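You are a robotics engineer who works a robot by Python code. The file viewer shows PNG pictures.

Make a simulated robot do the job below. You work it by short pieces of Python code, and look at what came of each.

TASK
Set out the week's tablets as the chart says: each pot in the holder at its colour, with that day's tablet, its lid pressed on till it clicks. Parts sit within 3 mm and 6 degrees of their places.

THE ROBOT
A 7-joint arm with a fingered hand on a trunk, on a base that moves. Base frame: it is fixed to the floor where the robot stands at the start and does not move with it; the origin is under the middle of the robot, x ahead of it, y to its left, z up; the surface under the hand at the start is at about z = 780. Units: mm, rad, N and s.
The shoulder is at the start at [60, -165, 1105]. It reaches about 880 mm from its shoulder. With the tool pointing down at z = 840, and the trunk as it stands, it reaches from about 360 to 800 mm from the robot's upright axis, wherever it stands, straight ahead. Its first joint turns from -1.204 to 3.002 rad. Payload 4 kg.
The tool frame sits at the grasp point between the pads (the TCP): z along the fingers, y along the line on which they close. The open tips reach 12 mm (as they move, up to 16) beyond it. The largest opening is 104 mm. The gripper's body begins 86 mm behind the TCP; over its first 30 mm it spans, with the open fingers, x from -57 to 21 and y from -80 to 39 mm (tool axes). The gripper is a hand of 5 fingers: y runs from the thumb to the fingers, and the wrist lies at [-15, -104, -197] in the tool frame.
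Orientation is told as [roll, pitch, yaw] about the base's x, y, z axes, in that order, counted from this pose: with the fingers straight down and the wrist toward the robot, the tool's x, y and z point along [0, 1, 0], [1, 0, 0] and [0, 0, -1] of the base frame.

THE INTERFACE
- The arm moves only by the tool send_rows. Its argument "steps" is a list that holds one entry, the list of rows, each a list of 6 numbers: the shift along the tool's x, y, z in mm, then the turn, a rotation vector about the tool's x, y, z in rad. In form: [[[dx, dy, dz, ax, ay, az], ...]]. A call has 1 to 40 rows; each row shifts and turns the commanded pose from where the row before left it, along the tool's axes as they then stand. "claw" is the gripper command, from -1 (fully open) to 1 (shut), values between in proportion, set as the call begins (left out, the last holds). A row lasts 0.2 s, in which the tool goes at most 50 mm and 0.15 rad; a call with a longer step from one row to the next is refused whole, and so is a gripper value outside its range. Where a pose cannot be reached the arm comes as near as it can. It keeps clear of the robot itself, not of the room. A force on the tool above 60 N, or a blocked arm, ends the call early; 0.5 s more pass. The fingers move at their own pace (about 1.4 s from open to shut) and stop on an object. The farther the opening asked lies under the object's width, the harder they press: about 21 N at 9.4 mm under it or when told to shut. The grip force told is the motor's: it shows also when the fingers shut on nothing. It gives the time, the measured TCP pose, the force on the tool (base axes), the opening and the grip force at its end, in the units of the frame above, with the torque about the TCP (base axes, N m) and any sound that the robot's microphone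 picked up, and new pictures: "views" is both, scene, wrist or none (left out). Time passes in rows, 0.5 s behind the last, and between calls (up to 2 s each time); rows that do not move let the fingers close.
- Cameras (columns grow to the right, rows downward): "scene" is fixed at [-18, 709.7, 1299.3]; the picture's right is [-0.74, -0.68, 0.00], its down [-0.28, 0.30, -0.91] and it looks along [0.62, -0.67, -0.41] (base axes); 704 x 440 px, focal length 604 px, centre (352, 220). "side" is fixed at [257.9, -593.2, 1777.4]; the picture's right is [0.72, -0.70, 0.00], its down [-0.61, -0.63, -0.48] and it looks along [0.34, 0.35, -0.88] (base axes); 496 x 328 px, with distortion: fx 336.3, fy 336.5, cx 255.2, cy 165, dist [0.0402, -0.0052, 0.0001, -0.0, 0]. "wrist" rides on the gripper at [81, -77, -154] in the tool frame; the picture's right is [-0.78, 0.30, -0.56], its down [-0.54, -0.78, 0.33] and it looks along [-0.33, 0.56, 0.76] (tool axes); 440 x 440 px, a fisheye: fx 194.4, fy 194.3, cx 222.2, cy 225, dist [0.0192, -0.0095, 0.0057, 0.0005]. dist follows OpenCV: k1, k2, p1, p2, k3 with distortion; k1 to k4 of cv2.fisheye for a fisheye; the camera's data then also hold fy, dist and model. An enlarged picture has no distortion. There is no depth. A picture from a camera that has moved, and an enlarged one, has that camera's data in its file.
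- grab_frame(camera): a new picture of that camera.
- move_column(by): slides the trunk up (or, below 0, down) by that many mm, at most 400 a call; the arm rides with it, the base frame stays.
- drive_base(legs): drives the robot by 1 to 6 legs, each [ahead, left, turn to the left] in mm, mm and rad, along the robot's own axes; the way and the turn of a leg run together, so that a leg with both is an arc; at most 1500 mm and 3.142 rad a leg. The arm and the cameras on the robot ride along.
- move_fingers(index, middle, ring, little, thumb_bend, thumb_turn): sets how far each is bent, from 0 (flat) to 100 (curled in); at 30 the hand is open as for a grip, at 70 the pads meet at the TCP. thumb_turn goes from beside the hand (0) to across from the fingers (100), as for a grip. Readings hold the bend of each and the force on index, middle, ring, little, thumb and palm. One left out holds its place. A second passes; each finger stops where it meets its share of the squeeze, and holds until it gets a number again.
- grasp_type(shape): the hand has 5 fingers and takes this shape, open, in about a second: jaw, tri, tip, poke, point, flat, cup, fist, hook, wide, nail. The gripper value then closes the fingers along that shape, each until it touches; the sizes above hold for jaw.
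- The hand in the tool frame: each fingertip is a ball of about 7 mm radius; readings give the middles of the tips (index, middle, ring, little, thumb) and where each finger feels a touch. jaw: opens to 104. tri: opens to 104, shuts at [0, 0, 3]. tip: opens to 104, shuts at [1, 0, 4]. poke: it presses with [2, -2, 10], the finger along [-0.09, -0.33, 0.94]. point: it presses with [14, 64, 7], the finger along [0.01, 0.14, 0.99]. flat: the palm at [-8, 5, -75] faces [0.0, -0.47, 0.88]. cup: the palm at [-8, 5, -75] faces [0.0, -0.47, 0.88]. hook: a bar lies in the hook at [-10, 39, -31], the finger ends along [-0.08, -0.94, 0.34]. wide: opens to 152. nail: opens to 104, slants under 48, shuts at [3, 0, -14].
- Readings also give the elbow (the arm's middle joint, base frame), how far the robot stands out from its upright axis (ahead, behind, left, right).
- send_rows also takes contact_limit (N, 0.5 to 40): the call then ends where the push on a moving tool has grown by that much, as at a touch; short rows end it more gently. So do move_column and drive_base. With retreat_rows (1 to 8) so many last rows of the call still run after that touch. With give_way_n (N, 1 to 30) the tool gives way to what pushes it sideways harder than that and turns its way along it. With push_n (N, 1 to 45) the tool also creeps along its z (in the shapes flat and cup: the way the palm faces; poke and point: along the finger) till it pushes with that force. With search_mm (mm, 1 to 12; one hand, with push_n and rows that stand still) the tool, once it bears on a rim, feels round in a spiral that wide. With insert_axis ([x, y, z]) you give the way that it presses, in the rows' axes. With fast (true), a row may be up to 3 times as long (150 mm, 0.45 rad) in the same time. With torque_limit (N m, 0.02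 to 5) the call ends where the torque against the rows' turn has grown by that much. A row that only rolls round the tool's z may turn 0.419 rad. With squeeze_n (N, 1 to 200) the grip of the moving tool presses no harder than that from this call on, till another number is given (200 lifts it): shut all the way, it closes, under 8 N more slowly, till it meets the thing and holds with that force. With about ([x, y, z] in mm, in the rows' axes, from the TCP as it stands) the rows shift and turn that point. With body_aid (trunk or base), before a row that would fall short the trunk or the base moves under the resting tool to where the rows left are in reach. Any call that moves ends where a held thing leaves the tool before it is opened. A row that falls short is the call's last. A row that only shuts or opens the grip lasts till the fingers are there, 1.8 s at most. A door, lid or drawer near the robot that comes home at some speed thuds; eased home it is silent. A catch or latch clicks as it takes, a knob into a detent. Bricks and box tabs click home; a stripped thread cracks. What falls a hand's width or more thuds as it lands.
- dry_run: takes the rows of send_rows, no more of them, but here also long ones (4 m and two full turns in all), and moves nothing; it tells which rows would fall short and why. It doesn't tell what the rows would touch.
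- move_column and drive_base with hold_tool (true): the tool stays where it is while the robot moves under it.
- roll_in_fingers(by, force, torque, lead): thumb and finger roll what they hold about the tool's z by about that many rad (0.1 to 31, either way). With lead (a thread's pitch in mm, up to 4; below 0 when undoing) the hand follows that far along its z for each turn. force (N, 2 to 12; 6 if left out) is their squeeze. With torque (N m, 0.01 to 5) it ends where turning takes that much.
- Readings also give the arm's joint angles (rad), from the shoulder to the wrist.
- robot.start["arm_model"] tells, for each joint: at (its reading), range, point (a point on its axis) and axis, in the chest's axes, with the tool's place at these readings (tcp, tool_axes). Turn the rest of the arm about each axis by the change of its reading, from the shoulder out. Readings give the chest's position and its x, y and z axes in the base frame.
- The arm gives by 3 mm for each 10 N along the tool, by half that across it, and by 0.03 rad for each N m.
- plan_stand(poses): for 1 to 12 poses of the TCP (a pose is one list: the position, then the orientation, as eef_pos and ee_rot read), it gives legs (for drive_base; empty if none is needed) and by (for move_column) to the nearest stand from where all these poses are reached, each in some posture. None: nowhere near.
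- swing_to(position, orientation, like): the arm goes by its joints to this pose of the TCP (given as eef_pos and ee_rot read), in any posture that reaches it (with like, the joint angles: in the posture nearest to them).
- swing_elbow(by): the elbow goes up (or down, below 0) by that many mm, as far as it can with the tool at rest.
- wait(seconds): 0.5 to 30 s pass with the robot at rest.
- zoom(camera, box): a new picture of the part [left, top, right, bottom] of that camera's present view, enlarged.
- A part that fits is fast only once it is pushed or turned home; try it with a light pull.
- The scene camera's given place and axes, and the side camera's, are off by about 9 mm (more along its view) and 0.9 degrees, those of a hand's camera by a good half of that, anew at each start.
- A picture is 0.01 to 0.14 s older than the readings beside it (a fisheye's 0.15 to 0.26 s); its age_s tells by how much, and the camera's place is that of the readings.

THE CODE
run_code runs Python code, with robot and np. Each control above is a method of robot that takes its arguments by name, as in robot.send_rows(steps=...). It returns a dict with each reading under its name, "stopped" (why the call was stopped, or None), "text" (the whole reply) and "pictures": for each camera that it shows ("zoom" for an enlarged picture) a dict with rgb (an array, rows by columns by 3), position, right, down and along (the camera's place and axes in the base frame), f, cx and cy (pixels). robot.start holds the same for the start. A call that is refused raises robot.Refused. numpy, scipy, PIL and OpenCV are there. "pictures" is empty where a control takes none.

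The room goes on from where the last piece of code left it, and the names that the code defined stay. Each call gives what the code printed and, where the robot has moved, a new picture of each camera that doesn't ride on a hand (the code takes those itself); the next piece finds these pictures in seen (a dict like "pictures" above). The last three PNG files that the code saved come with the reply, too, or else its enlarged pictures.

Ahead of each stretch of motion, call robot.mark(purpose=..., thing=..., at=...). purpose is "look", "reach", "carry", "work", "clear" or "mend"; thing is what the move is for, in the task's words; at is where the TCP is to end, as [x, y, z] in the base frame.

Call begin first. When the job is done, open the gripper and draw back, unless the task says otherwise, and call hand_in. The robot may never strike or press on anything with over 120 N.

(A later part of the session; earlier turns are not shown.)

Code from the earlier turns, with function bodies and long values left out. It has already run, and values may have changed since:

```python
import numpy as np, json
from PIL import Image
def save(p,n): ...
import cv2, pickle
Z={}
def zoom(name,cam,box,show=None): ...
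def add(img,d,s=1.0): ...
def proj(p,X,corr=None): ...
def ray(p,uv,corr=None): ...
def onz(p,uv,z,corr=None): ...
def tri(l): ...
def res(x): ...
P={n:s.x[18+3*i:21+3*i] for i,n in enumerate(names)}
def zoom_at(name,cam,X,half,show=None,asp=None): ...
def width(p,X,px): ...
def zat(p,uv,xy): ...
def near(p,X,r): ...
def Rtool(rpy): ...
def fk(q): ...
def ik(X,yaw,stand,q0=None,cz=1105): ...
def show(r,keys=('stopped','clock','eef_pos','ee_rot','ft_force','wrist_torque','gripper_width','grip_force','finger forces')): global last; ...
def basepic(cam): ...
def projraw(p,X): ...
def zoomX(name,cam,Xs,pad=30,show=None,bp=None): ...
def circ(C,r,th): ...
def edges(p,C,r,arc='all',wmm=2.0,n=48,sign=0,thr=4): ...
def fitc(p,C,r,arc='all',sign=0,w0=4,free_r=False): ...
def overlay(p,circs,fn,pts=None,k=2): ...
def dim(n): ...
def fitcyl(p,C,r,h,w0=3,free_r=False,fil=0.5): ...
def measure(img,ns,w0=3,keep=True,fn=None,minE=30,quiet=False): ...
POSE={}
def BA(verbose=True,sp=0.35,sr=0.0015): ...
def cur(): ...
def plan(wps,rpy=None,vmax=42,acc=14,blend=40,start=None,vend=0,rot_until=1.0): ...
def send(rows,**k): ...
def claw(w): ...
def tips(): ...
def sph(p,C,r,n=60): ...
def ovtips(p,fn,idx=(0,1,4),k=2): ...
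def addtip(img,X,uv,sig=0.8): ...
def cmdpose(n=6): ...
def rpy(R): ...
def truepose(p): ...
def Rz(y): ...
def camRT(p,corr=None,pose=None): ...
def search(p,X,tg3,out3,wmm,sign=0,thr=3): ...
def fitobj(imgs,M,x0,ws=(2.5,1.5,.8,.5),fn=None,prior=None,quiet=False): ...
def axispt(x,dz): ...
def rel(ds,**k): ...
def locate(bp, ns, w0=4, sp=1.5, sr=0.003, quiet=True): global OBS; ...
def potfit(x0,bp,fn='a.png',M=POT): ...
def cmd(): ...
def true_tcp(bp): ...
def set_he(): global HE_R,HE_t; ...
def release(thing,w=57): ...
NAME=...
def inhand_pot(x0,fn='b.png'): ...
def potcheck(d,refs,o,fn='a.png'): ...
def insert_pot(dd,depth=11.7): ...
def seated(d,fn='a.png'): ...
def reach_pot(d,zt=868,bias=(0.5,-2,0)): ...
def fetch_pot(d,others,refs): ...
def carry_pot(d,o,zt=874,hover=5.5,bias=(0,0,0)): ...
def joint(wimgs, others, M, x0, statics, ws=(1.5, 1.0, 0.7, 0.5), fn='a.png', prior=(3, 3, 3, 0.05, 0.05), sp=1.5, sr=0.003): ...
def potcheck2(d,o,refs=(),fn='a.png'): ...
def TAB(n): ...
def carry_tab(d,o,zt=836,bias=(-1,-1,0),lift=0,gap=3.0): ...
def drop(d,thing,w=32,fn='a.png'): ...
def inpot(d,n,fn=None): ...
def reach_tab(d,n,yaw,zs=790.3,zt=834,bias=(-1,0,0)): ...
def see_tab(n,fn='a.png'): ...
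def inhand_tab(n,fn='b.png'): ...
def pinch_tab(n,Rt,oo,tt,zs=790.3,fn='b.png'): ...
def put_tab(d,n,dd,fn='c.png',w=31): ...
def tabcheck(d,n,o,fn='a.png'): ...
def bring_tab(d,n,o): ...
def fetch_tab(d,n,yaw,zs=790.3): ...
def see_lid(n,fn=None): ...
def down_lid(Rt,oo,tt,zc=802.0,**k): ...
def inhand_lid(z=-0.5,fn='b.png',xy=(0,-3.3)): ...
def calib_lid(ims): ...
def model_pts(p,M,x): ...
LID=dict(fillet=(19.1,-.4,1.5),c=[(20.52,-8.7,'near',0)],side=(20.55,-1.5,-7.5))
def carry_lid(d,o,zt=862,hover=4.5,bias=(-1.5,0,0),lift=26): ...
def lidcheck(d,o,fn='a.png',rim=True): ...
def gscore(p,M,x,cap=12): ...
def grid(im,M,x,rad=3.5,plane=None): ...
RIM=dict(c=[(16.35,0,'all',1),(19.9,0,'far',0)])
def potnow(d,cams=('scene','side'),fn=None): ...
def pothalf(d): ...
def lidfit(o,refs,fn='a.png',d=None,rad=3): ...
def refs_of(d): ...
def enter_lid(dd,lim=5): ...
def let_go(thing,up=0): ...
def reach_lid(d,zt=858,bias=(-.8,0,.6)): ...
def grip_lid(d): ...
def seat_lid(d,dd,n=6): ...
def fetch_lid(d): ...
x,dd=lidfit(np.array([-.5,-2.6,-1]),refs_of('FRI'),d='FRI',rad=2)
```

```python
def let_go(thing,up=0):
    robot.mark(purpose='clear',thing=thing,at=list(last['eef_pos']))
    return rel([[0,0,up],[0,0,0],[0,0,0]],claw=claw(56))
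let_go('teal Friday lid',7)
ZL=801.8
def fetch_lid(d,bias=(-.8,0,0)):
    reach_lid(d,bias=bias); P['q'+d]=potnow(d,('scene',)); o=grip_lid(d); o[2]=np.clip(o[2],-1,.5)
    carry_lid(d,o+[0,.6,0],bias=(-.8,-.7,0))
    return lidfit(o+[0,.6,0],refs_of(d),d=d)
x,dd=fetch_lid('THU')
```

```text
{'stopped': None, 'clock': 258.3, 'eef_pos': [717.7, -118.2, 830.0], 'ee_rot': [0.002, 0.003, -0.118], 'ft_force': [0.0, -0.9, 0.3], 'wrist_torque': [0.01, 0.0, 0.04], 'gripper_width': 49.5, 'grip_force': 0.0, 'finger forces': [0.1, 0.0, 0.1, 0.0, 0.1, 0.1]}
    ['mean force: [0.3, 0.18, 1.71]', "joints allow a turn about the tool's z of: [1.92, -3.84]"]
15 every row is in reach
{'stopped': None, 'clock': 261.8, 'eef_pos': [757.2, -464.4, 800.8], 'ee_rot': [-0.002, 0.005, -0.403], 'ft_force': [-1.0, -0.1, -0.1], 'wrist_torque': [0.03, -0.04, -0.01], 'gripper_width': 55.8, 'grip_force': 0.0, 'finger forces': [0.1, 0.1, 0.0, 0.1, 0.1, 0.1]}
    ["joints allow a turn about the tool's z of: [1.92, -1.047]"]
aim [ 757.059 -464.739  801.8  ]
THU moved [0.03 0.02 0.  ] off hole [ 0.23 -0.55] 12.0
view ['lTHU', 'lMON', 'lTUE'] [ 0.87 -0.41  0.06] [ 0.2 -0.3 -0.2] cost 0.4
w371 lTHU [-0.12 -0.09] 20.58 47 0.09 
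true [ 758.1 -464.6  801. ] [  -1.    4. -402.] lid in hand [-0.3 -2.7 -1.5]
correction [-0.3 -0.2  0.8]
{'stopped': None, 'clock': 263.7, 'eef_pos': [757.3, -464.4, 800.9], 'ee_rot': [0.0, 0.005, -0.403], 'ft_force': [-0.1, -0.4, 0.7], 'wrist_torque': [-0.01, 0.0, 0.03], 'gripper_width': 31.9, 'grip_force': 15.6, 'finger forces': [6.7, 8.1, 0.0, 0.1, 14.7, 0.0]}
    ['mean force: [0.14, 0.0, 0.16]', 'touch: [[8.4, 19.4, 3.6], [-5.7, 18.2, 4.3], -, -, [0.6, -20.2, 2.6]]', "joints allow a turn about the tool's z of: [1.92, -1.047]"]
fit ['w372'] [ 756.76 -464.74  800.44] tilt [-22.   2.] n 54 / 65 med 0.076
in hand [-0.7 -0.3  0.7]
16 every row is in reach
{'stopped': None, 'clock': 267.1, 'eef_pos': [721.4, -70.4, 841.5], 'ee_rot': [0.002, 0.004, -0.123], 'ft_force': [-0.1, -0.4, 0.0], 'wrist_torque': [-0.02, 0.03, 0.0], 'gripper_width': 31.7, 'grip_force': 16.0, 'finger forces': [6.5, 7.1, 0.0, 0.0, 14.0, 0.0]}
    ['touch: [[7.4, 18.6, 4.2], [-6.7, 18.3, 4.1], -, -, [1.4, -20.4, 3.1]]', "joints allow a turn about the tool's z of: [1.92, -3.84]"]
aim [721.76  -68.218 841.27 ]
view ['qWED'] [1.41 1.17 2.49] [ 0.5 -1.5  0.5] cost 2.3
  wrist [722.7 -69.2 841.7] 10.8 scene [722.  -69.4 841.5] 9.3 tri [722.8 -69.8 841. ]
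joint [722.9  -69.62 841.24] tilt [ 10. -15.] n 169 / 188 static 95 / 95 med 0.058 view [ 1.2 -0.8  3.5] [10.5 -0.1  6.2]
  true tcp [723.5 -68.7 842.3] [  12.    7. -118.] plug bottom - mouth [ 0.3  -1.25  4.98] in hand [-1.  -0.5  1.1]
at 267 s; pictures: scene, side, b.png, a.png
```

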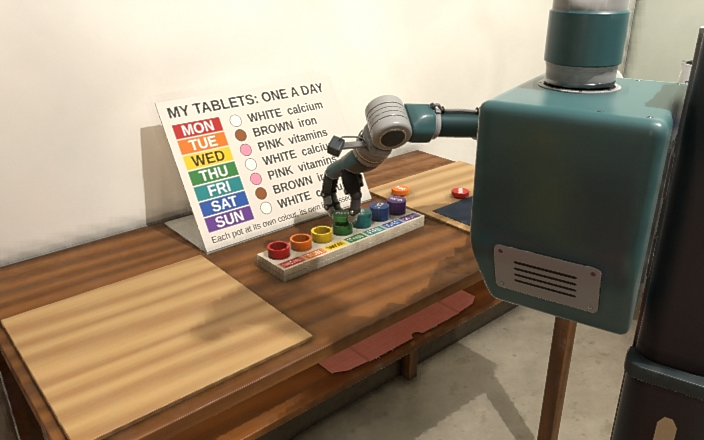

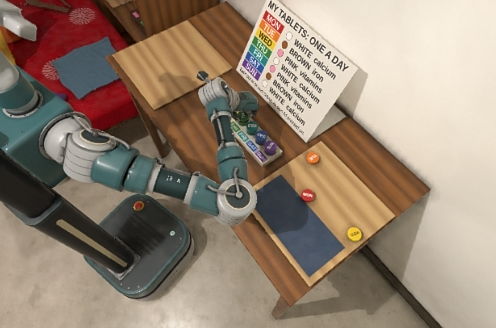

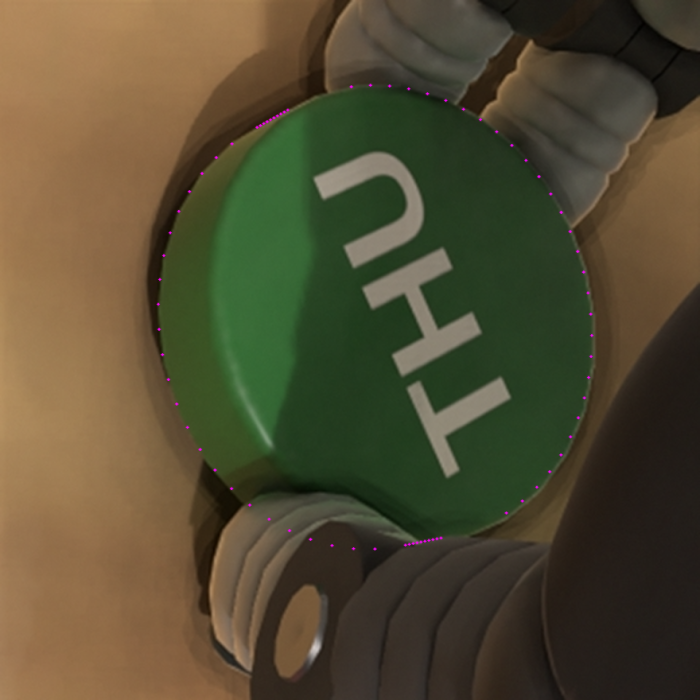

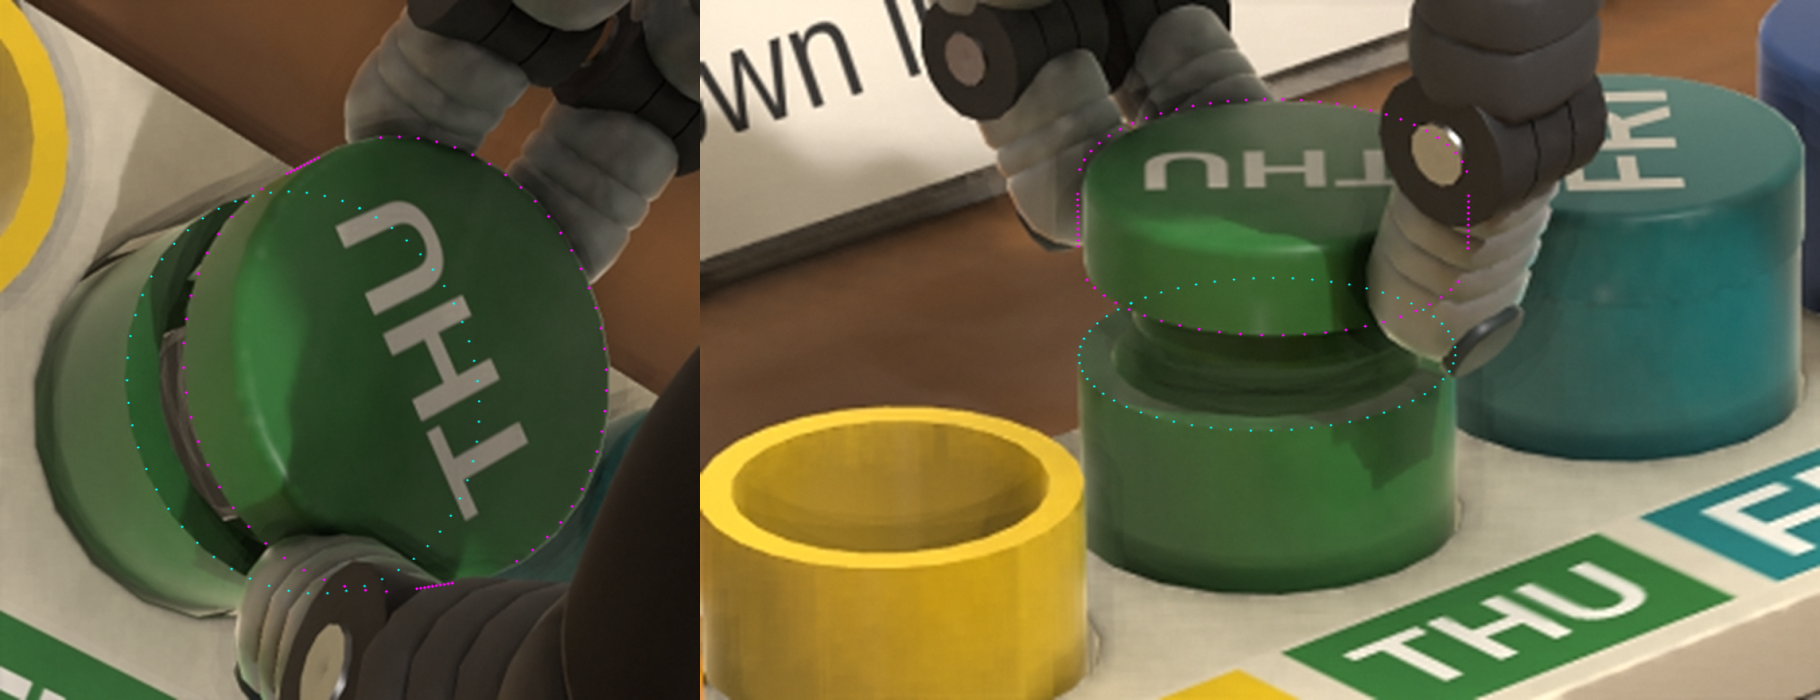

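```python
def gapview(d,fn='c.png'):
    im='s%d'%len(Z); p=zoomX(im,'scene',[P['q'+d]+[0,0,8],P['q'+d]-[0,0,12]],32)
    x,s=grid(im,LID,np.r_[P['q'+d]+[0,0,8.8],0,0],1.5); x=fitobj([im],LID,x,ws=(.6,.4),prior=[.3,.3,.5,.03,.03],quiet=True)
    print(d,'lid over rim',(x[:3]-P['q'+d]-[0,0,8.7]).round(2),'tilt',(x[3:]*1e3).round()); Image.fromarray(p['rgb']).save(fn)
snap=seat_lid('THU',dd+[-.2,-.1,0]); gapview('THU')
```

```text
{'stopped': "stopped in row 6: the force on the tool changed by as much as was asked; the commanded pose now lies on the row's line, as far along as the tool got", 'clock': 268.8, 'eef_pos': [722.1, -66.7, 834.8], 'ee_rot': [0.004, 0.006, -0.121], 'ft_force': [-0.5, -0.3, 0.9], 'wrist_torque': [0.01, 0.0, -0.01], 'gripper_width': 31.7, 'grip_force': 15.5, 'finger forces': [6.8, 7.4, 0.0, 0.0, 14.5, 0.0]}
    ['touch: [[8.1, 18.7, 4.3], [-7.0, 17.6, 3.8], -, -, [-0.7, -20.0, 2.9]]', "joints allow a turn about the tool's z of: [1.92, -3.84]"]
went 6.7 expected 9.4
Traceback (most recent call last):
  File "code69", line 6, in <module>
    snap=seat_lid('THU',dd+[-.2,-.1,0]); gapview('THU')
  File "code65", line 5, in seat_lid
    assert went>dd[2]+1.8
           ^^^^^^^^^^^^^^
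AssertionError
at 269 s; pictures: scene, side
```

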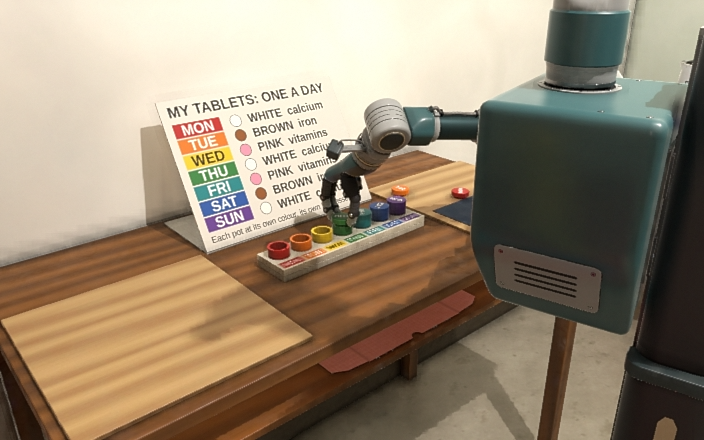

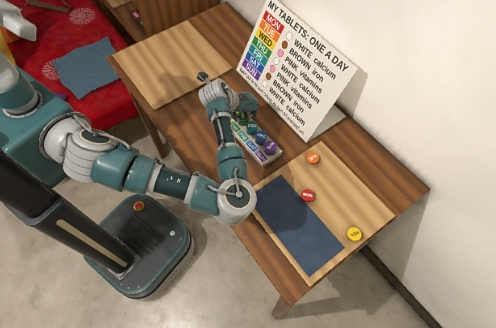

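```python
x,dd=lidfit(np.array([-.5,-1,0]),refs_of('THU'),d='THU',rad=3)
zoomX('d%d'%len(Z),'side',[P['qTHU']],40,show='b.png');
```

```text
view ['qWED', 'qTUE', 'qMON'] [ 0.92  0.33 -1.16] [ 0.6 -0.3  0.8] cost 1.3
  wrist [723.1 -67.7 833.5] 9.9 scene [723.9 -68.5 835.1] 9.0 tri [721.8 -66.2 836.4]
joint [722.29 -67.02 836.05] tilt [17.  7.] n 187 / 201 static 96 / 96 med 0.061 view [ 2.4  1.6 -0.1] [-6.3  9.3 -1.1]
  true tcp [723.3 -66.5 835.7] [  -6.   14. -124.] plug bottom - mouth [-0.63  1.46 -0.22] in hand [-0.7 -1.  -0.3]
at 269 s; pictures: a.png, b.png
```

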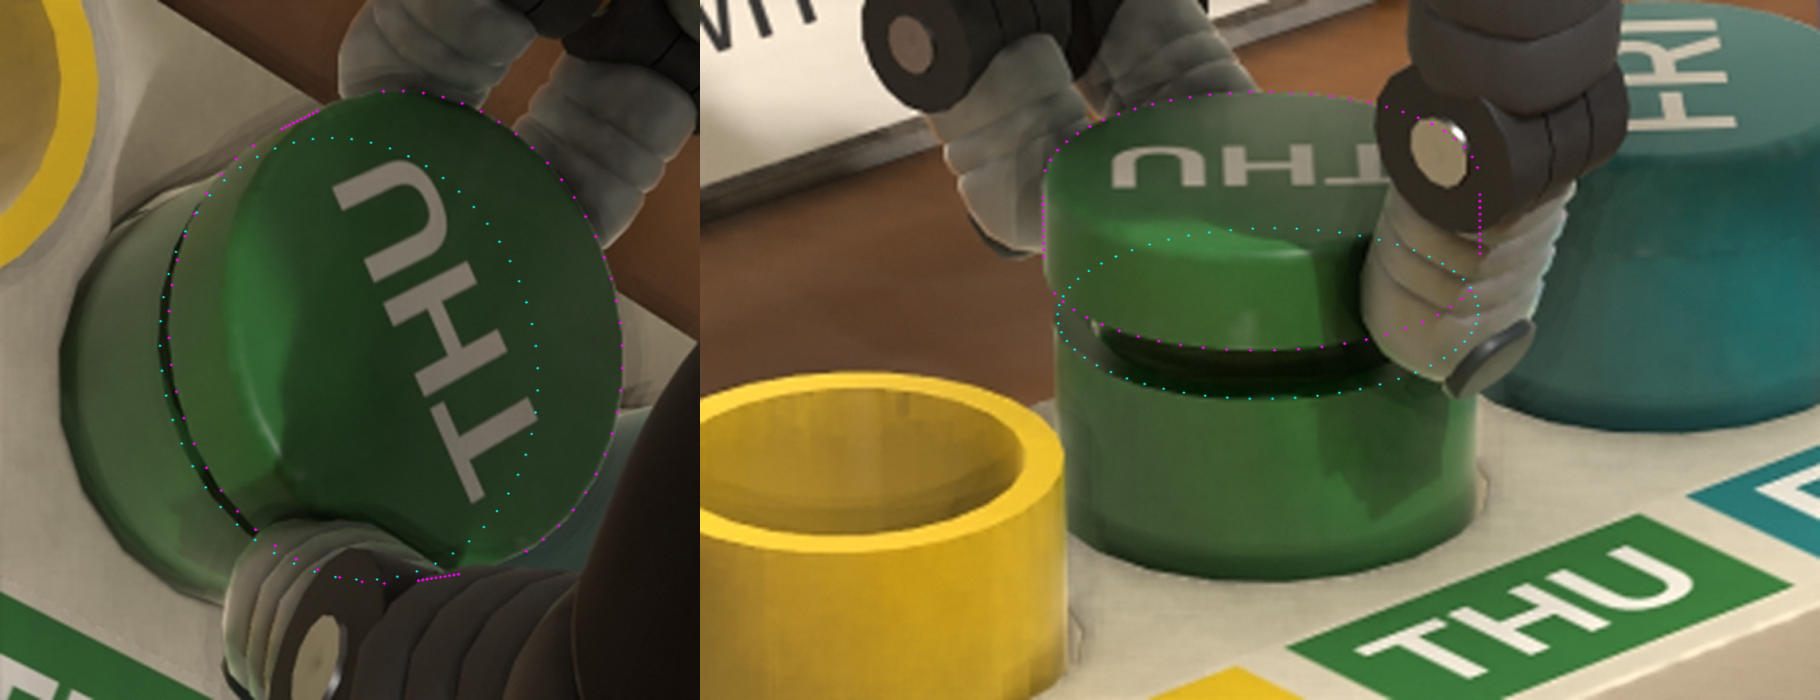

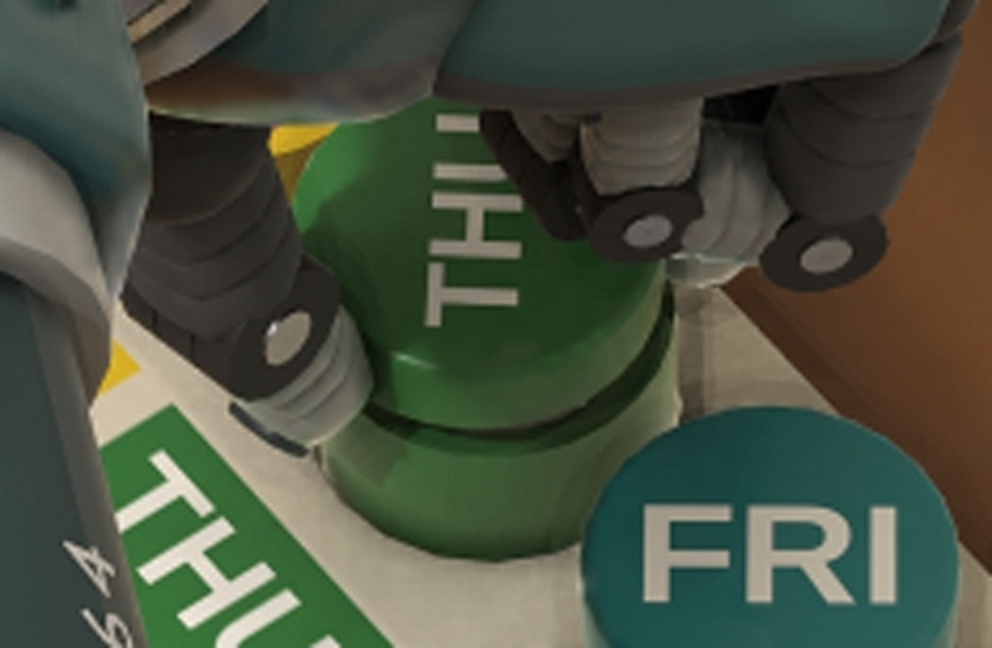

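```python
robot.mark(purpose='mend',thing='green Thursday lid',at=[723.5,-68,831.5])
z0=last['eef_pos'][2]
r=rel([[.3,-.5,1.2],[.45,-1.0,0],[0,0,-1.5],[0,0,-2],[0,0,-1.5],[0,0,-1.5],[0,0,-1]],contact_limit=5); print(z0-r['eef_pos'][2])
x,dd=lidfit(np.array([-.5,-1,0]),refs_of('THU'),d='THU',rad=3)
```

```text
{'stopped': "stopped in row 6: the force on the tool changed by as much as was asked; the commanded pose now lies on the row's line, as far along as the tool got", 'clock': 270.6, 'eef_pos': [722.9, -68.6, 834.8], 'ee_rot': [0.004, 0.006, -0.121], 'ft_force': [0.2, -0.1, 0.0], 'wrist_torque': [-0.01, 0.03, -0.04], 'gripper_width': 31.6, 'grip_force': 16.4, 'finger forces': [6.8, 7.3, 0.0, 0.0, 14.3, 0.0]}
    ['touch: [[8.7, 18.9, 4.4], [-7.0, 18.0, 4.2], -, -, [1.7, -20.3, 3.4]]', "joints allow a turn about the tool's z of: [1.92, -3.84]"]
0.0
view ['qWED', 'qTUE', 'qMON'] [ 0.48 -0.43 -0.55] [-0.  -0.2  0.3] cost 0.7
  wrist [723.2 -68.8 832.2] 10.2 scene [723.8 -69.3 833.7] 9.1 tri [722.  -67.4 834.8]
joint [722.5  -68.06 834.48] tilt [13.  7.] n 186 / 199 static 96 / 96 med 0.051 view [1.3 0.6 0.1] [-5.6  5.4 -1.1]
  true tcp [723.6 -67.8 834.1] [  -3.    9. -123.] plug bottom - mouth [-0.42  0.36 -1.79] in hand [-0.4 -1.  -0.4]
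at 271 s; pictures: scene, side, a.png
```

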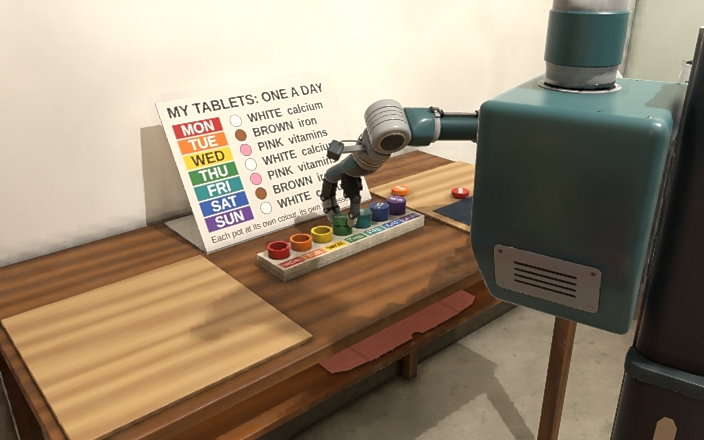

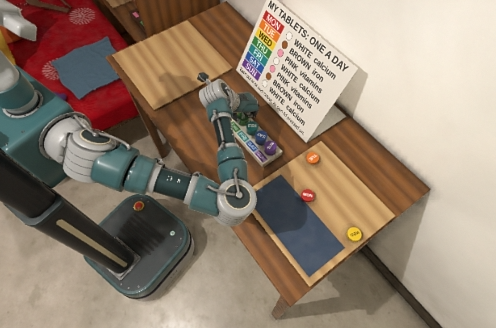

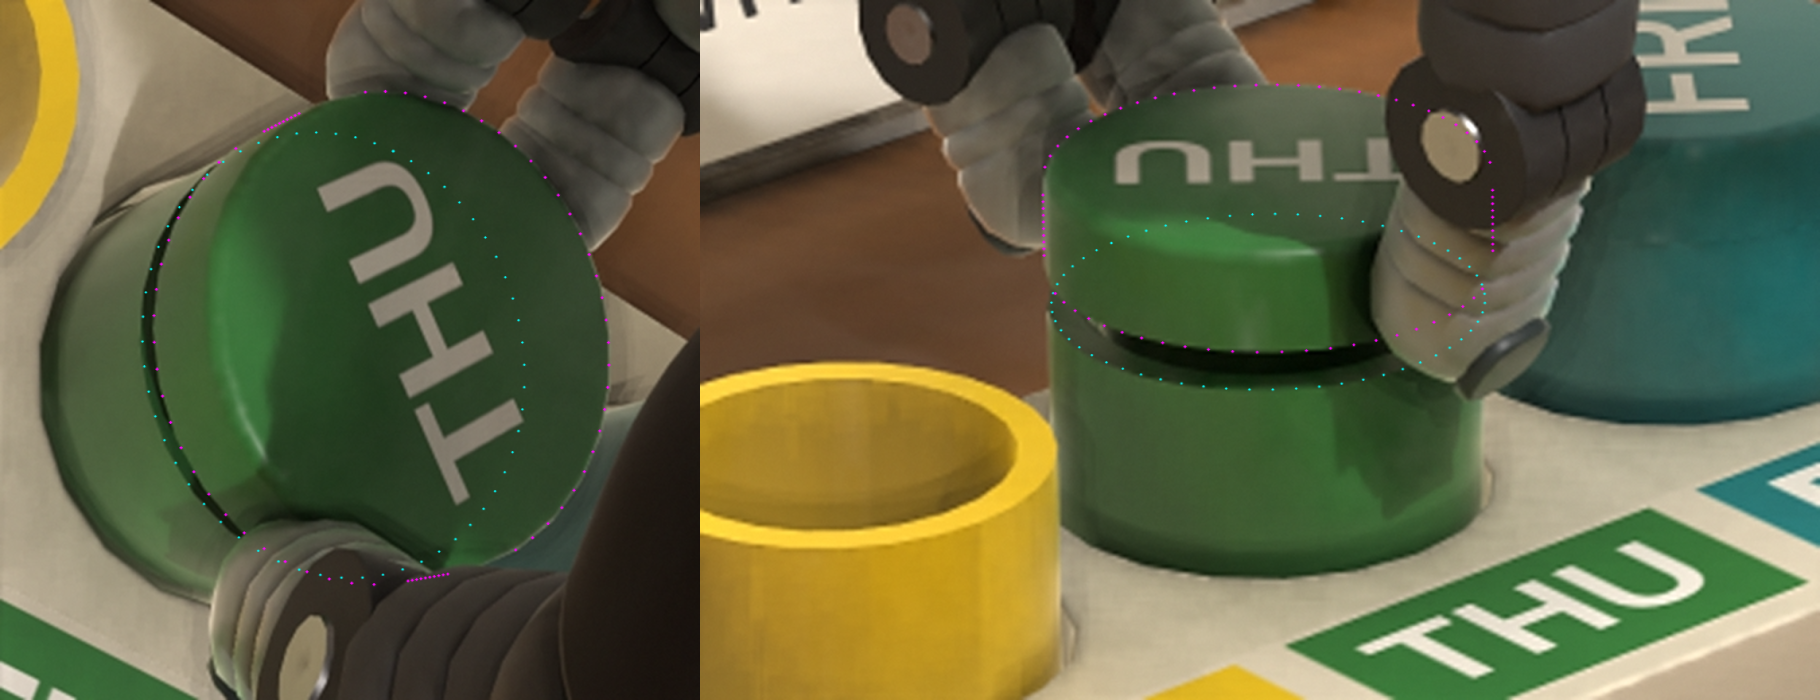

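```python
def lid2(d,x0,fn='a.png'):
    k=len(Z); s='s%d'%k; e='d%d'%k; zoomX(s,'scene',[x0[:3],P['q'+d]-[0,0,10]],36); zoomX(e,'side',[x0[:3],P['q'+d]-[0,0,10]],36)
    xs,ss=grid(s,LID,np.r_[x0[:3],0,0],2); xe,se=grid(e,LID,np.r_[x0[:3],0,0],2)
    xt=np.r_[tri([(e,proj(Z[e],xe[:3])),(s,proj(Z[s],xs[:3]))]),0,0]
    x=fitobj([e,s],LID,xt,ws=(.8,.6,.5),prior=[2,2,2,.03,.03],fn=fn); dd=axispt(x,-14.4)-P['q'+d]; print('side+scene',round(se,1),round(ss,1),dd.round(2))
    M=dict(c=[(19.9,0,'near',0)],side=(19.9,-2,-14)); xq=fitobj([e,s],M,np.r_[P['q'+d],0,0],ws=(1,.6,.5),prior=[2,2,.02,1e-3,1e-3],fn='b.png'); print('pot moved',(xq[:3]-P['q'+d]).round(2))
    return x,dd
x2,dd2=lid2('THU',x)
```

```text
fit ['d395', 's395'] [722.69 -68.37 834.35] tilt [11.  6.] n 63 / 74 med 0.06
side+scene 9.1 9.0 [-0.22  0.02 -1.92]
fit ['d395', 's395'] [722.88 -67.75 821.94] tilt [ 0. -0.] n 51 / 55 med 0.04
pot moved [0.06 0.49 0.07]
at 271 s; pictures: none, as the robot has not moved
```

View /workdir/runs/start0/b.png

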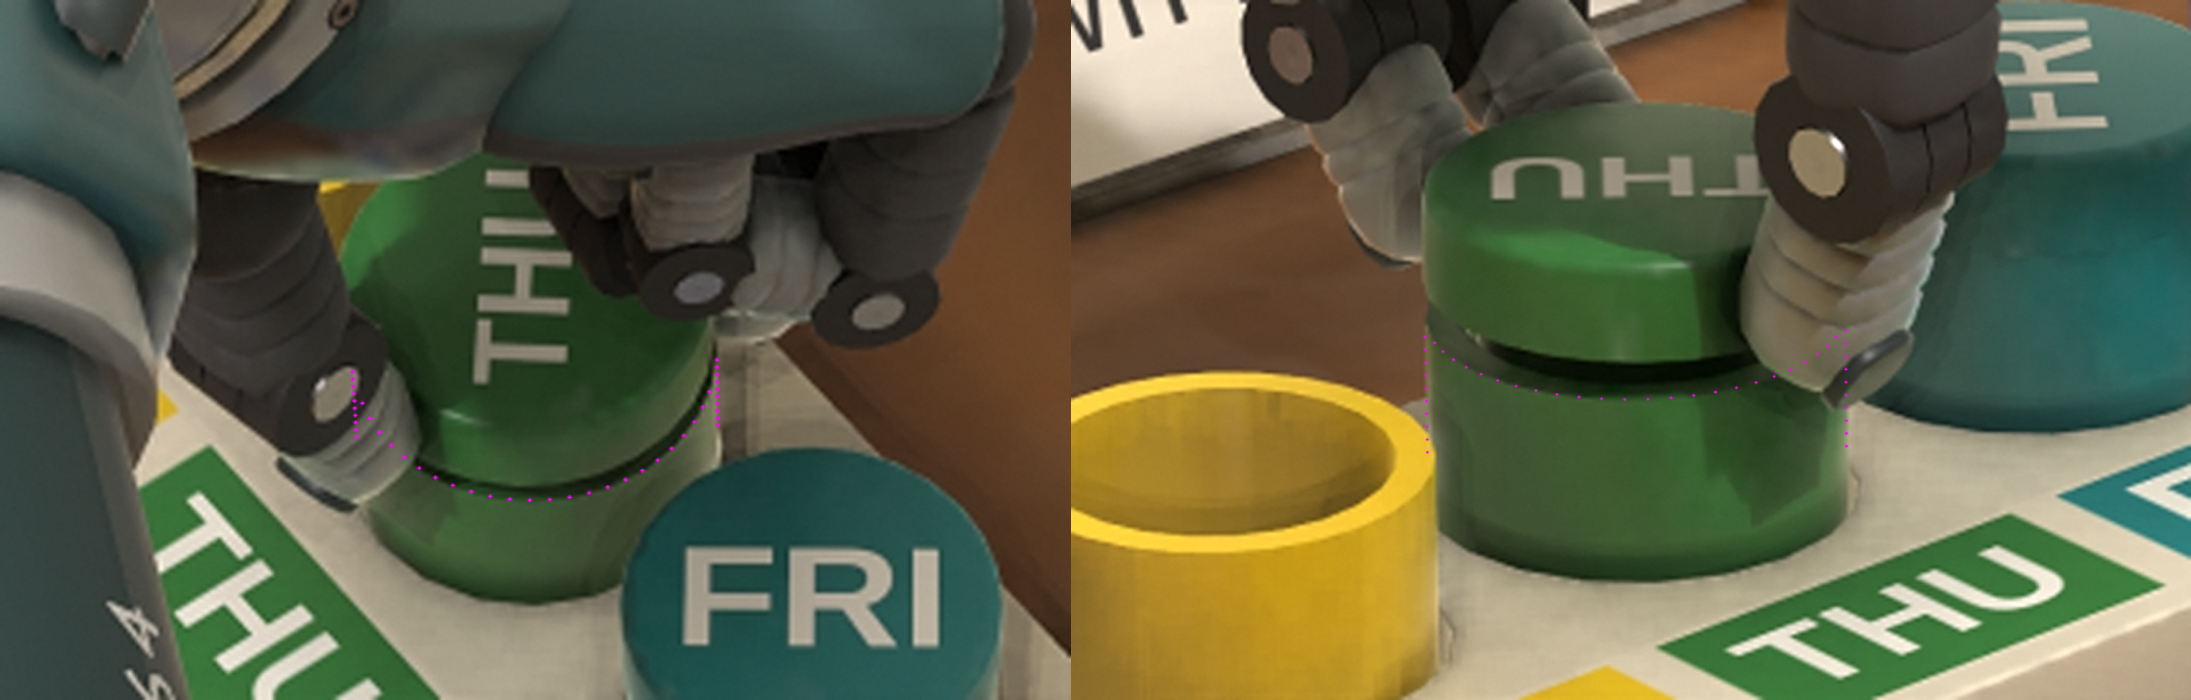

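View /workdir/runs/start0/a.png

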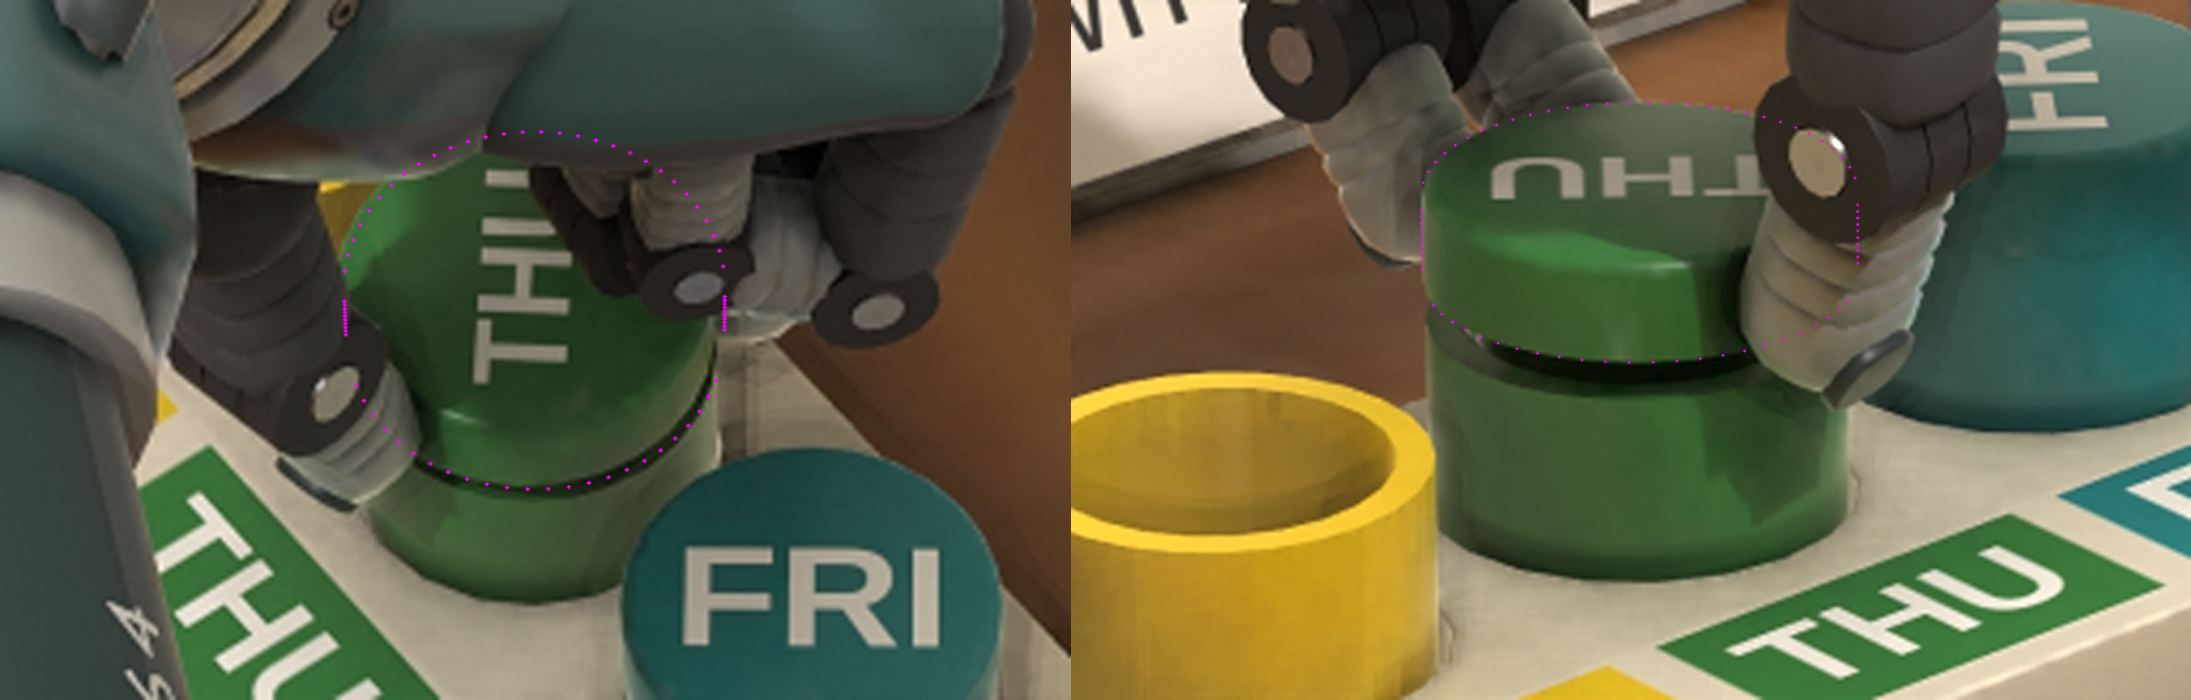

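```python
z0=last['eef_pos'][2]
r=rel([[.6,.2,0.3],[0,0,-1.2],[0,0,-1.5],[0,0,-1.5],[0,0,-1],[0,0,-1]],contact_limit=5); print(z0-r['eef_pos'][2])
x,dd=lidfit(np.array([-.5,-1,-.4]),refs_of('THU'),d='THU',rad=3)
```

```text
{'stopped': "stopped in row 6: the force on the tool changed by as much as was asked; the commanded pose now lies on the row's line, as far along as the tool got", 'clock': 272.6, 'eef_pos': [723.0, -67.9, 831.9], 'ee_rot': [0.004, 0.006, -0.121], 'ft_force': [-0.9, -0.2, 1.1], 'wrist_torque': [0.07, -0.01, 0.01], 'gripper_width': 31.9, 'grip_force': 15.8, 'finger forces': [7.8, 10.3, 0.0, 0.0, 16.1, 0.0]}
    ['touch: [[7.3, 19.3, 3.8], [-5.6, 18.1, 4.3], -, -, [0.9, -20.0, 2.6]]', "joints allow a turn about the tool's z of: [1.92, -3.84]"]
2.8999999999999773
view ['qWED', 'qTUE', 'qMON'] [-0.23  0.14 -0.42] [0.5 0.2 0.2] cost 0.9
  wrist [723.7 -68.2 829.3] 9.6 scene [724.4 -68.5 831. ] 9.1 tri [722.5 -66.5 832.2]
joint [722.86 -67.31 831.82] tilt [-2. -1.] n 190 / 209 static 95 / 96 med 0.071 view [1.6 1.4 0.8] [-6.1 12.2 -1.7]
  true tcp [724.4 -67.5 831.4] [  -5.   16. -124.] plug bottom - mouth [ 0.05  0.89 -4.45] in hand [-0.  -1.5 -0.4]
at 273 s; pictures: scene, side, a.png
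```

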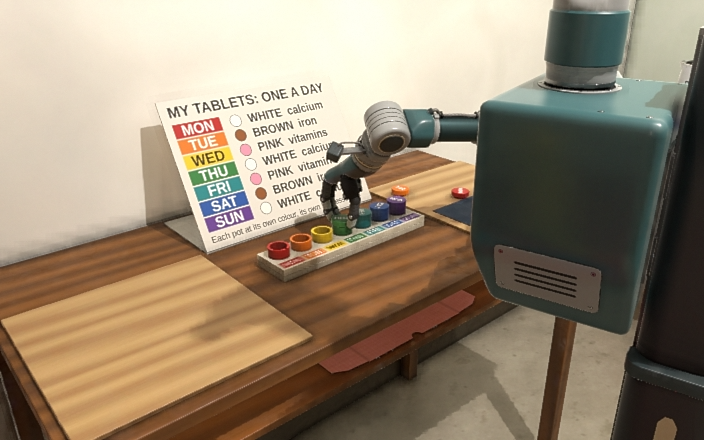

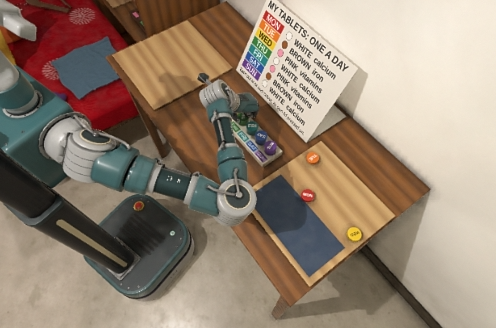

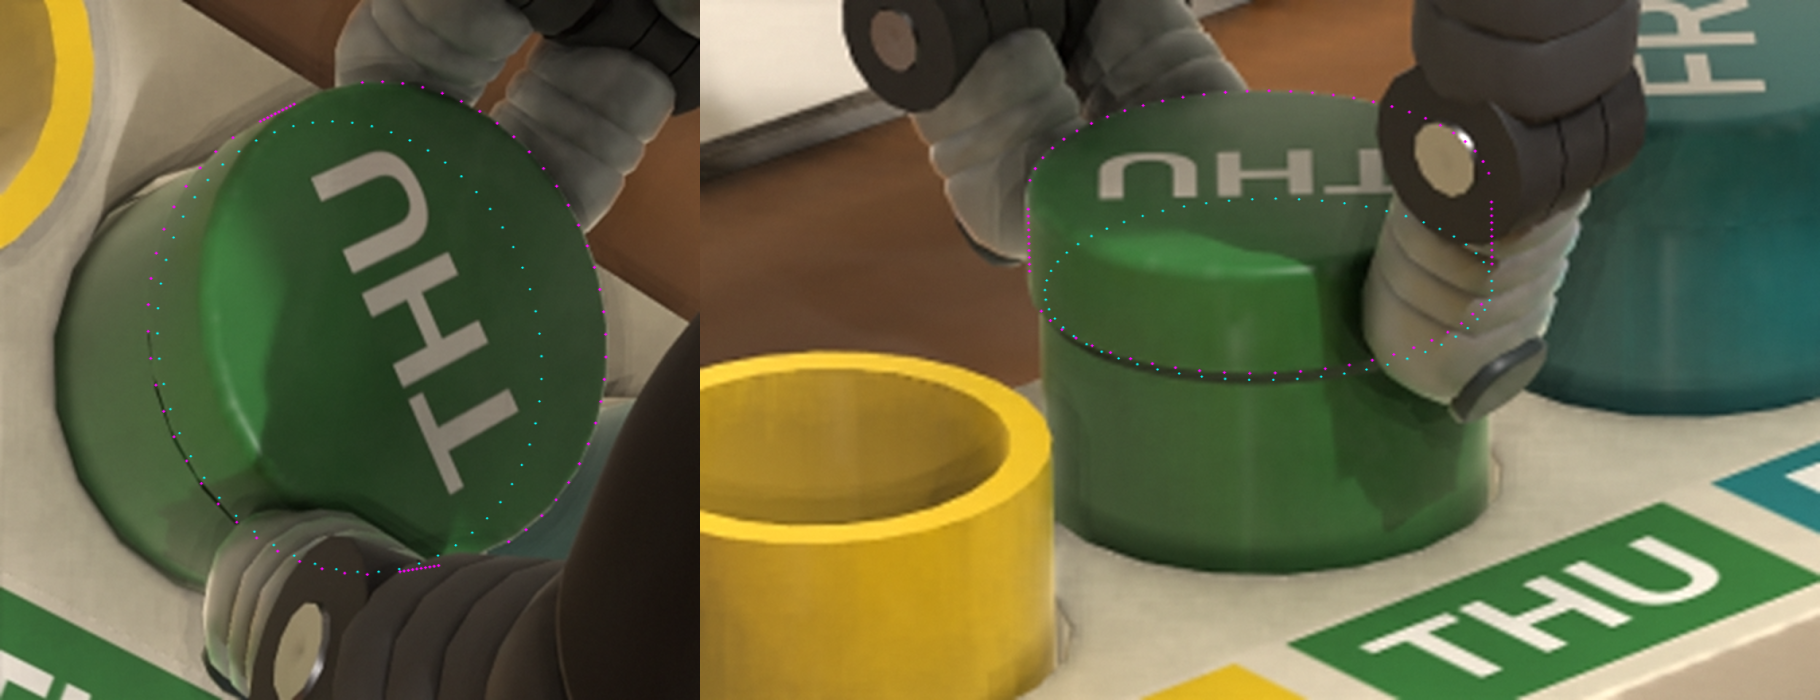

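```python
robot.mark(purpose='work',thing='green Thursday lid',at=[723,-68,830.])
r=rel([[0,0,-1.5]]*6,contact_limit=20); print('snap' in r['text']); gapview('THU')
LID=dict(fillet=(19.0,-.4,1.5),c=[(20.45,-8.7,'near',0)],side=(20.48,-1.5,-7.5))
calib_lid([('w278','lSUN'),('w274','lSUN'),('w333','lSAT'),('w371','lTHU'),('w351','lFRI')])
```

```text
{'stopped': None, 'clock': 274.1, 'eef_pos': [723.9, -69.4, 828.4], 'ee_rot': [0.005, -0.004, -0.122], 'ft_force': [-2.0, -2.3, 14.6], 'wrist_torque': [0.03, 0.03, -0.01], 'gripper_width': 32.5, 'grip_force': 16.3, 'finger forces': [8.0, 11.2, 0.0, 0.0, 18.3, 0.0]}
    ['touch: [[6.9, 19.2, 4.1], [-6.3, 18.9, 3.8], -, -, [1.2, -21.3, 3.6]]', "joints allow a turn about the tool's z of: [1.92, -3.84]", 'heard: snap']
True
THU lid over rim [ 0.43  0.52 -0.15] tilt [4. 0.]
w278 lSUN [-0.16  0.21  0.  ] [[-0.01, 0.05, -0.02], [0.0, 0.03, 0.0]] [0.02, 0.04]
fit ['w278'] [ 811.74 -396.14  802.61] tilt [-4. -0.] n 66 / 73 med 0.03
w274 lSUN [-0.08  0.11 -0.  ] [[-0.11, 0.0, -0.04], [-0.03, 0.02, -0.01]] [0.04, 0.02]
fit ['w274'] [ 811.83 -396.27  802.56] tilt [-3.  1.] n 68 / 73 med 0.034
w333 lSAT [ 0.21 -0.04  0.  ] [[0.07, 0.13, 0.11], [0.04, 0.06, 0.0]] [0.09, 0.05]
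fit ['w333'] [ 734.34 -531.46  803.04] tilt [-5. -4.] n 69 / 74 med 0.029
w371 lTHU [-0.15  0.08 -0.  ] [[0.09, -0.27, 0.02], [-0.03, 0.06, 0.05]] [-0.02, 0.01]
fit ['w371'] [ 755.37 -463.72  802.46] tilt [17. -7.] n 65 / 74 med 0.055
w351 lFRI [-0.04 -0.06 -0.  ] [[-0.36, -0.59, -0.21], [-0.01, 0.02, -0.13]] [-0.48, -0.02]
fit ['w351'] [ 692.98 -321.9   800.59] tilt [-15.   3.] n 67 / 74 med 0.041
at 274 s; pictures: scene, side, c.png
```

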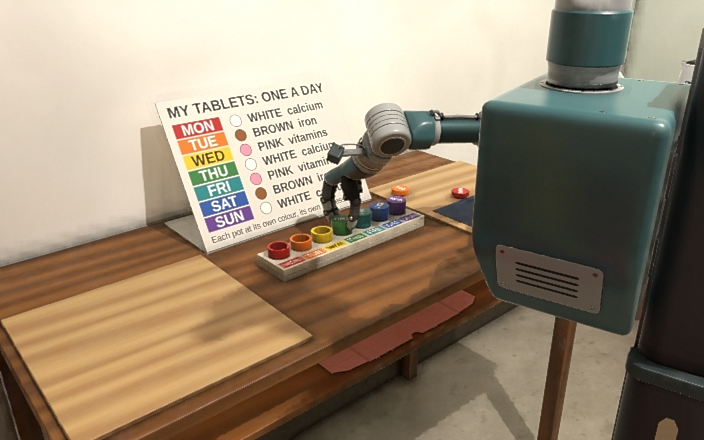

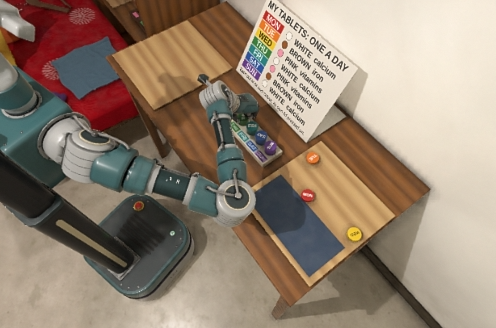

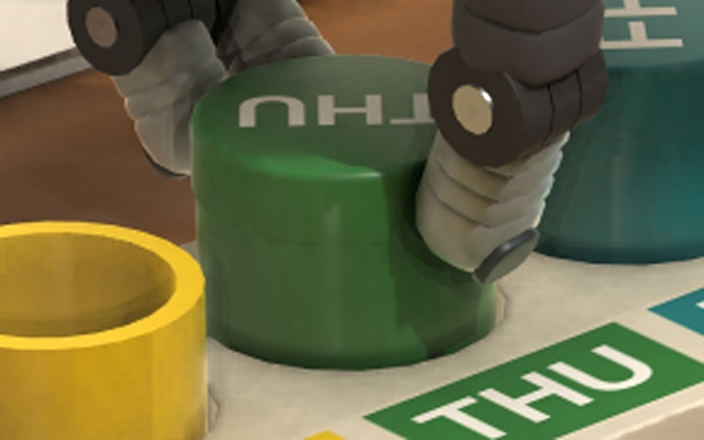

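```python
def lidfit2(d,o,fn='a.png',rad=3,side=True):
    refs=refs_of(d)[:2]; bp=basepic('wrist'); key=tuple(np.round(bp['position'],1)); POSE[key]=np.zeros(6)
    tt,Rt=true_tcp(bp); x0=np.r_[tt+Rt@o,0,0]; k=len(Z); w='w%d'%k; s='s%d'%k
    zoomX(w,'wrist',[x0[:3],P['q'+d]-[0,0,8]],30,bp=bp); zoomX(s,'scene',[x0[:3],P['q'+d]-[0,0,10]],36)
    xw,sw=grid(w,LID,x0,rad,plane=1); xw=fitobj([w],LID,xw,ws=(.8,.5),prior=[1,1,.3,.02,.02],quiet=True)
    xs,ss=grid(s,LID,np.r_[xw[:3],0,0],rad+1); xs=fitobj([s],LID,xs,ws=(.8,.5),prior=[.3,.3,.3,.03,.03],quiet=True)
    # wrist view: shift that puts the pot's own rim in place
    RN=dict(c=[(19.9,0,'near',0),(16.35,0,'near',1)],side=(19.9,-2,-12))
    xq,sq=grid(w,RN,np.r_[P['q'+d],0,0],rad,plane=1); sh=P['q'+d]-xq[:3]; POSE[key]=np.r_[sh,0,0,0]
    xt=np.r_[tri([(w,proj(Z[w],xw[:3]+sh)),(s,proj(Z[s],xs[:3]))]),xs[3:]]
    POSE[key]=np.r_[xt[:3]-xw[:3],0,0,0]
    st=[(w,P['q'+d],19.9,(-1.1,.9),0),(w,P['q'+d],16.35,(-.9,.7),1)]
    x=joint([w],[s],LID,xt,st,ws=(.8,.6,.5),fn=None,sr=.0015); tt,Rt=true_tcp(bp)
    print('  scores',round(sw,1),round(ss,1),round(sq,1),'tri',(xt[:3]-P['q'+d]).round(2))
    for n in refs:
        im='w%d%s'%(k,n); zoomX(im,'wrist',[P[n]],28,bp=bp); y,_=grid(im,RIM,np.r_[P[n],0,0],2.5,plane=1); y=fitobj([im],RIM,y,ws=(.6,.4),prior=[2,2,.01,1e-3,1e-3],quiet=True); print('  ref',n,(y[:3]-P[n])[:2].round(2))
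    ims=[]; e='d%d'%k; zoomX(e,'side',[x[:3],P['q'+d]-[0,0,10]],36)
    for im in(w,s,e):
        p=Z[im]; Rm,G=model_pts(p,LID,x); a=overlay(p,[(P['q'+d],19.9)],None,np.concatenate([proj(p,g[0]@Rm.T+x[:3]) for g in G]),2)
        a=cv2.resize(a,(int(a.shape[1]*650/a.shape[0]),650),interpolation=cv2.INTER_AREA); c=a.shape[1]//2; ims.append(a[:,max(0,c-325):c+325])
    if fn: Image.fromarray(np.concatenate(ims,1)).save(fn)
    dd=axispt(x,-14.4)-P['q'+d]; dh=tt-cmd()[0]; print('  true-cmd',dh.round(2),'plug bottom - mouth',dd.round(2),'in hand',(Rt.T@(x[:3]-tt)).round(1)); return x,dd,dh
def fetch_lid(d,bias=(-.8,0,0)):
    reach_lid(d,bias=bias); P['q'+d]=potnow(d,('scene',)); o=grip_lid(d); o[2]=np.clip(o[2],-1,.5)
    carry_lid(d,o+[0,.4,0],bias=(-1.2,-.5,0))
    return lidfit2(d,o+[0,.4,0])
let_go('green Thursday lid',7)
x,dd,dh=fetch_lid('WED')
```

```text
{'stopped': None, 'clock': 275.2, 'eef_pos': [723.5, -69.1, 828.5], 'ee_rot': [0.003, 0.005, -0.12], 'ft_force': [0.2, 0.4, 0.3], 'wrist_torque': [0.0, -0.01, 0.03], 'gripper_width': 50.9, 'grip_force': 0.1, 'finger forces': [0.0, 0.0, 0.0, 0.0, 0.1, 0.0]}
    ['mean force: [-0.02, -0.17, 0.96]', "joints allow a turn about the tool's z of: [1.92, -3.84]"]
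19 every row is in reach
{'stopped': None, 'clock': 279.8, 'eef_pos': [681.6, -592.6, 800.9], 'ee_rot': [-0.004, 0.002, -0.597], 'ft_force': [0.7, -0.3, 0.4], 'wrist_torque': [-0.01, 0.03, 0.03], 'gripper_width': 55.8, 'grip_force': 0.1, 'finger forces': [0.1, 0.1, 0.0, 0.1, 0.1, 0.0]}
    ["joints allow a turn about the tool's z of: [1.571, 0.0]"]
aim [ 680.792 -591.729  801.8  ]
WED moved [ 0.04  0.02 -0.  ] off hole [0.57 0.19] 12.0
view ['lWED'] [-0.19  1.04 -0.72] [ 0.9  0.2 -0. ] cost 0.4
w407 lWED [ 0.03 -0.06] 20.8 47 0.07 
true [ 681.9 -592.   801. ] [  -3.    2. -599.] lid in hand [ 0.  -2.9 -1.5]
correction [-0.3  0.2  0.8]
{'stopped': None, 'clock': 281.3, 'eef_pos': [681.5, -592.6, 800.9], 'ee_rot': [-0.004, 0.002, -0.597], 'ft_force': [-0.1, -0.4, 0.4], 'wrist_torque': [0.01, 0.0, 0.01], 'gripper_width': 34.7, 'grip_force': 12.0, 'finger forces': [4.8, 4.0, 0.1, 0.1, 9.3, 0.0]}
    ['mean force: [0.08, -0.04, 0.26]', 'touch: [[7.0, 17.5, 4.7], [-8.7, 17.8, 4.1], -, -, [0.1, -20.4, 3.1]]', "joints allow a turn about the tool's z of: [1.571, 0.0]"]
fit ['w408'] [ 679.56 -592.19  803.46] tilt [-0. -2.] n 68 / 69 med 0.033
in hand [-0.5 -2.6 -1.5]
20 every row is in reach
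{'stopped': None, 'clock': 285.5, 'eef_pos': [728.4, -18.8, 842.1], 'ee_rot': [0.001, 0.005, -0.117], 'ft_force': [-0.3, -0.7, 0.3], 'wrist_torque': [0.01, -0.02, -0.03], 'gripper_width': 32.8, 'grip_force': 15.7, 'finger forces': [7.6, 7.4, 0.0, 0.0, 14.6, 0.0]}
    ['touch: [[6.9, 18.0, 3.8], [-6.4, 17.9, 3.7], -, -, [0.5, -20.3, 3.1]]', "joints allow a turn about the tool's z of: [1.745, -4.014]"]
aim [729.908 -18.084 839.767]
joint [726.69 -15.68 843.55] tilt [-18.  14.] n 125 / 135 static 16 / 21 med 0.053 view [-1.9  2.1  1.6] [0.5 0.1 0. ]
  scores 11.2 9.3 10.0 tri [-3.48  2.35 22.24]
  ref qTUE [-3.1   1.83]
  ref qMON [-2.99  1.17]
  true-cmd [-1.56  2.42  1.68] plug bottom - mouth [-2.38  1.91  7.28] in hand [-0.4 -1.5 -1.5]
at 286 s; pictures: scene, side, b.png, a.png
```

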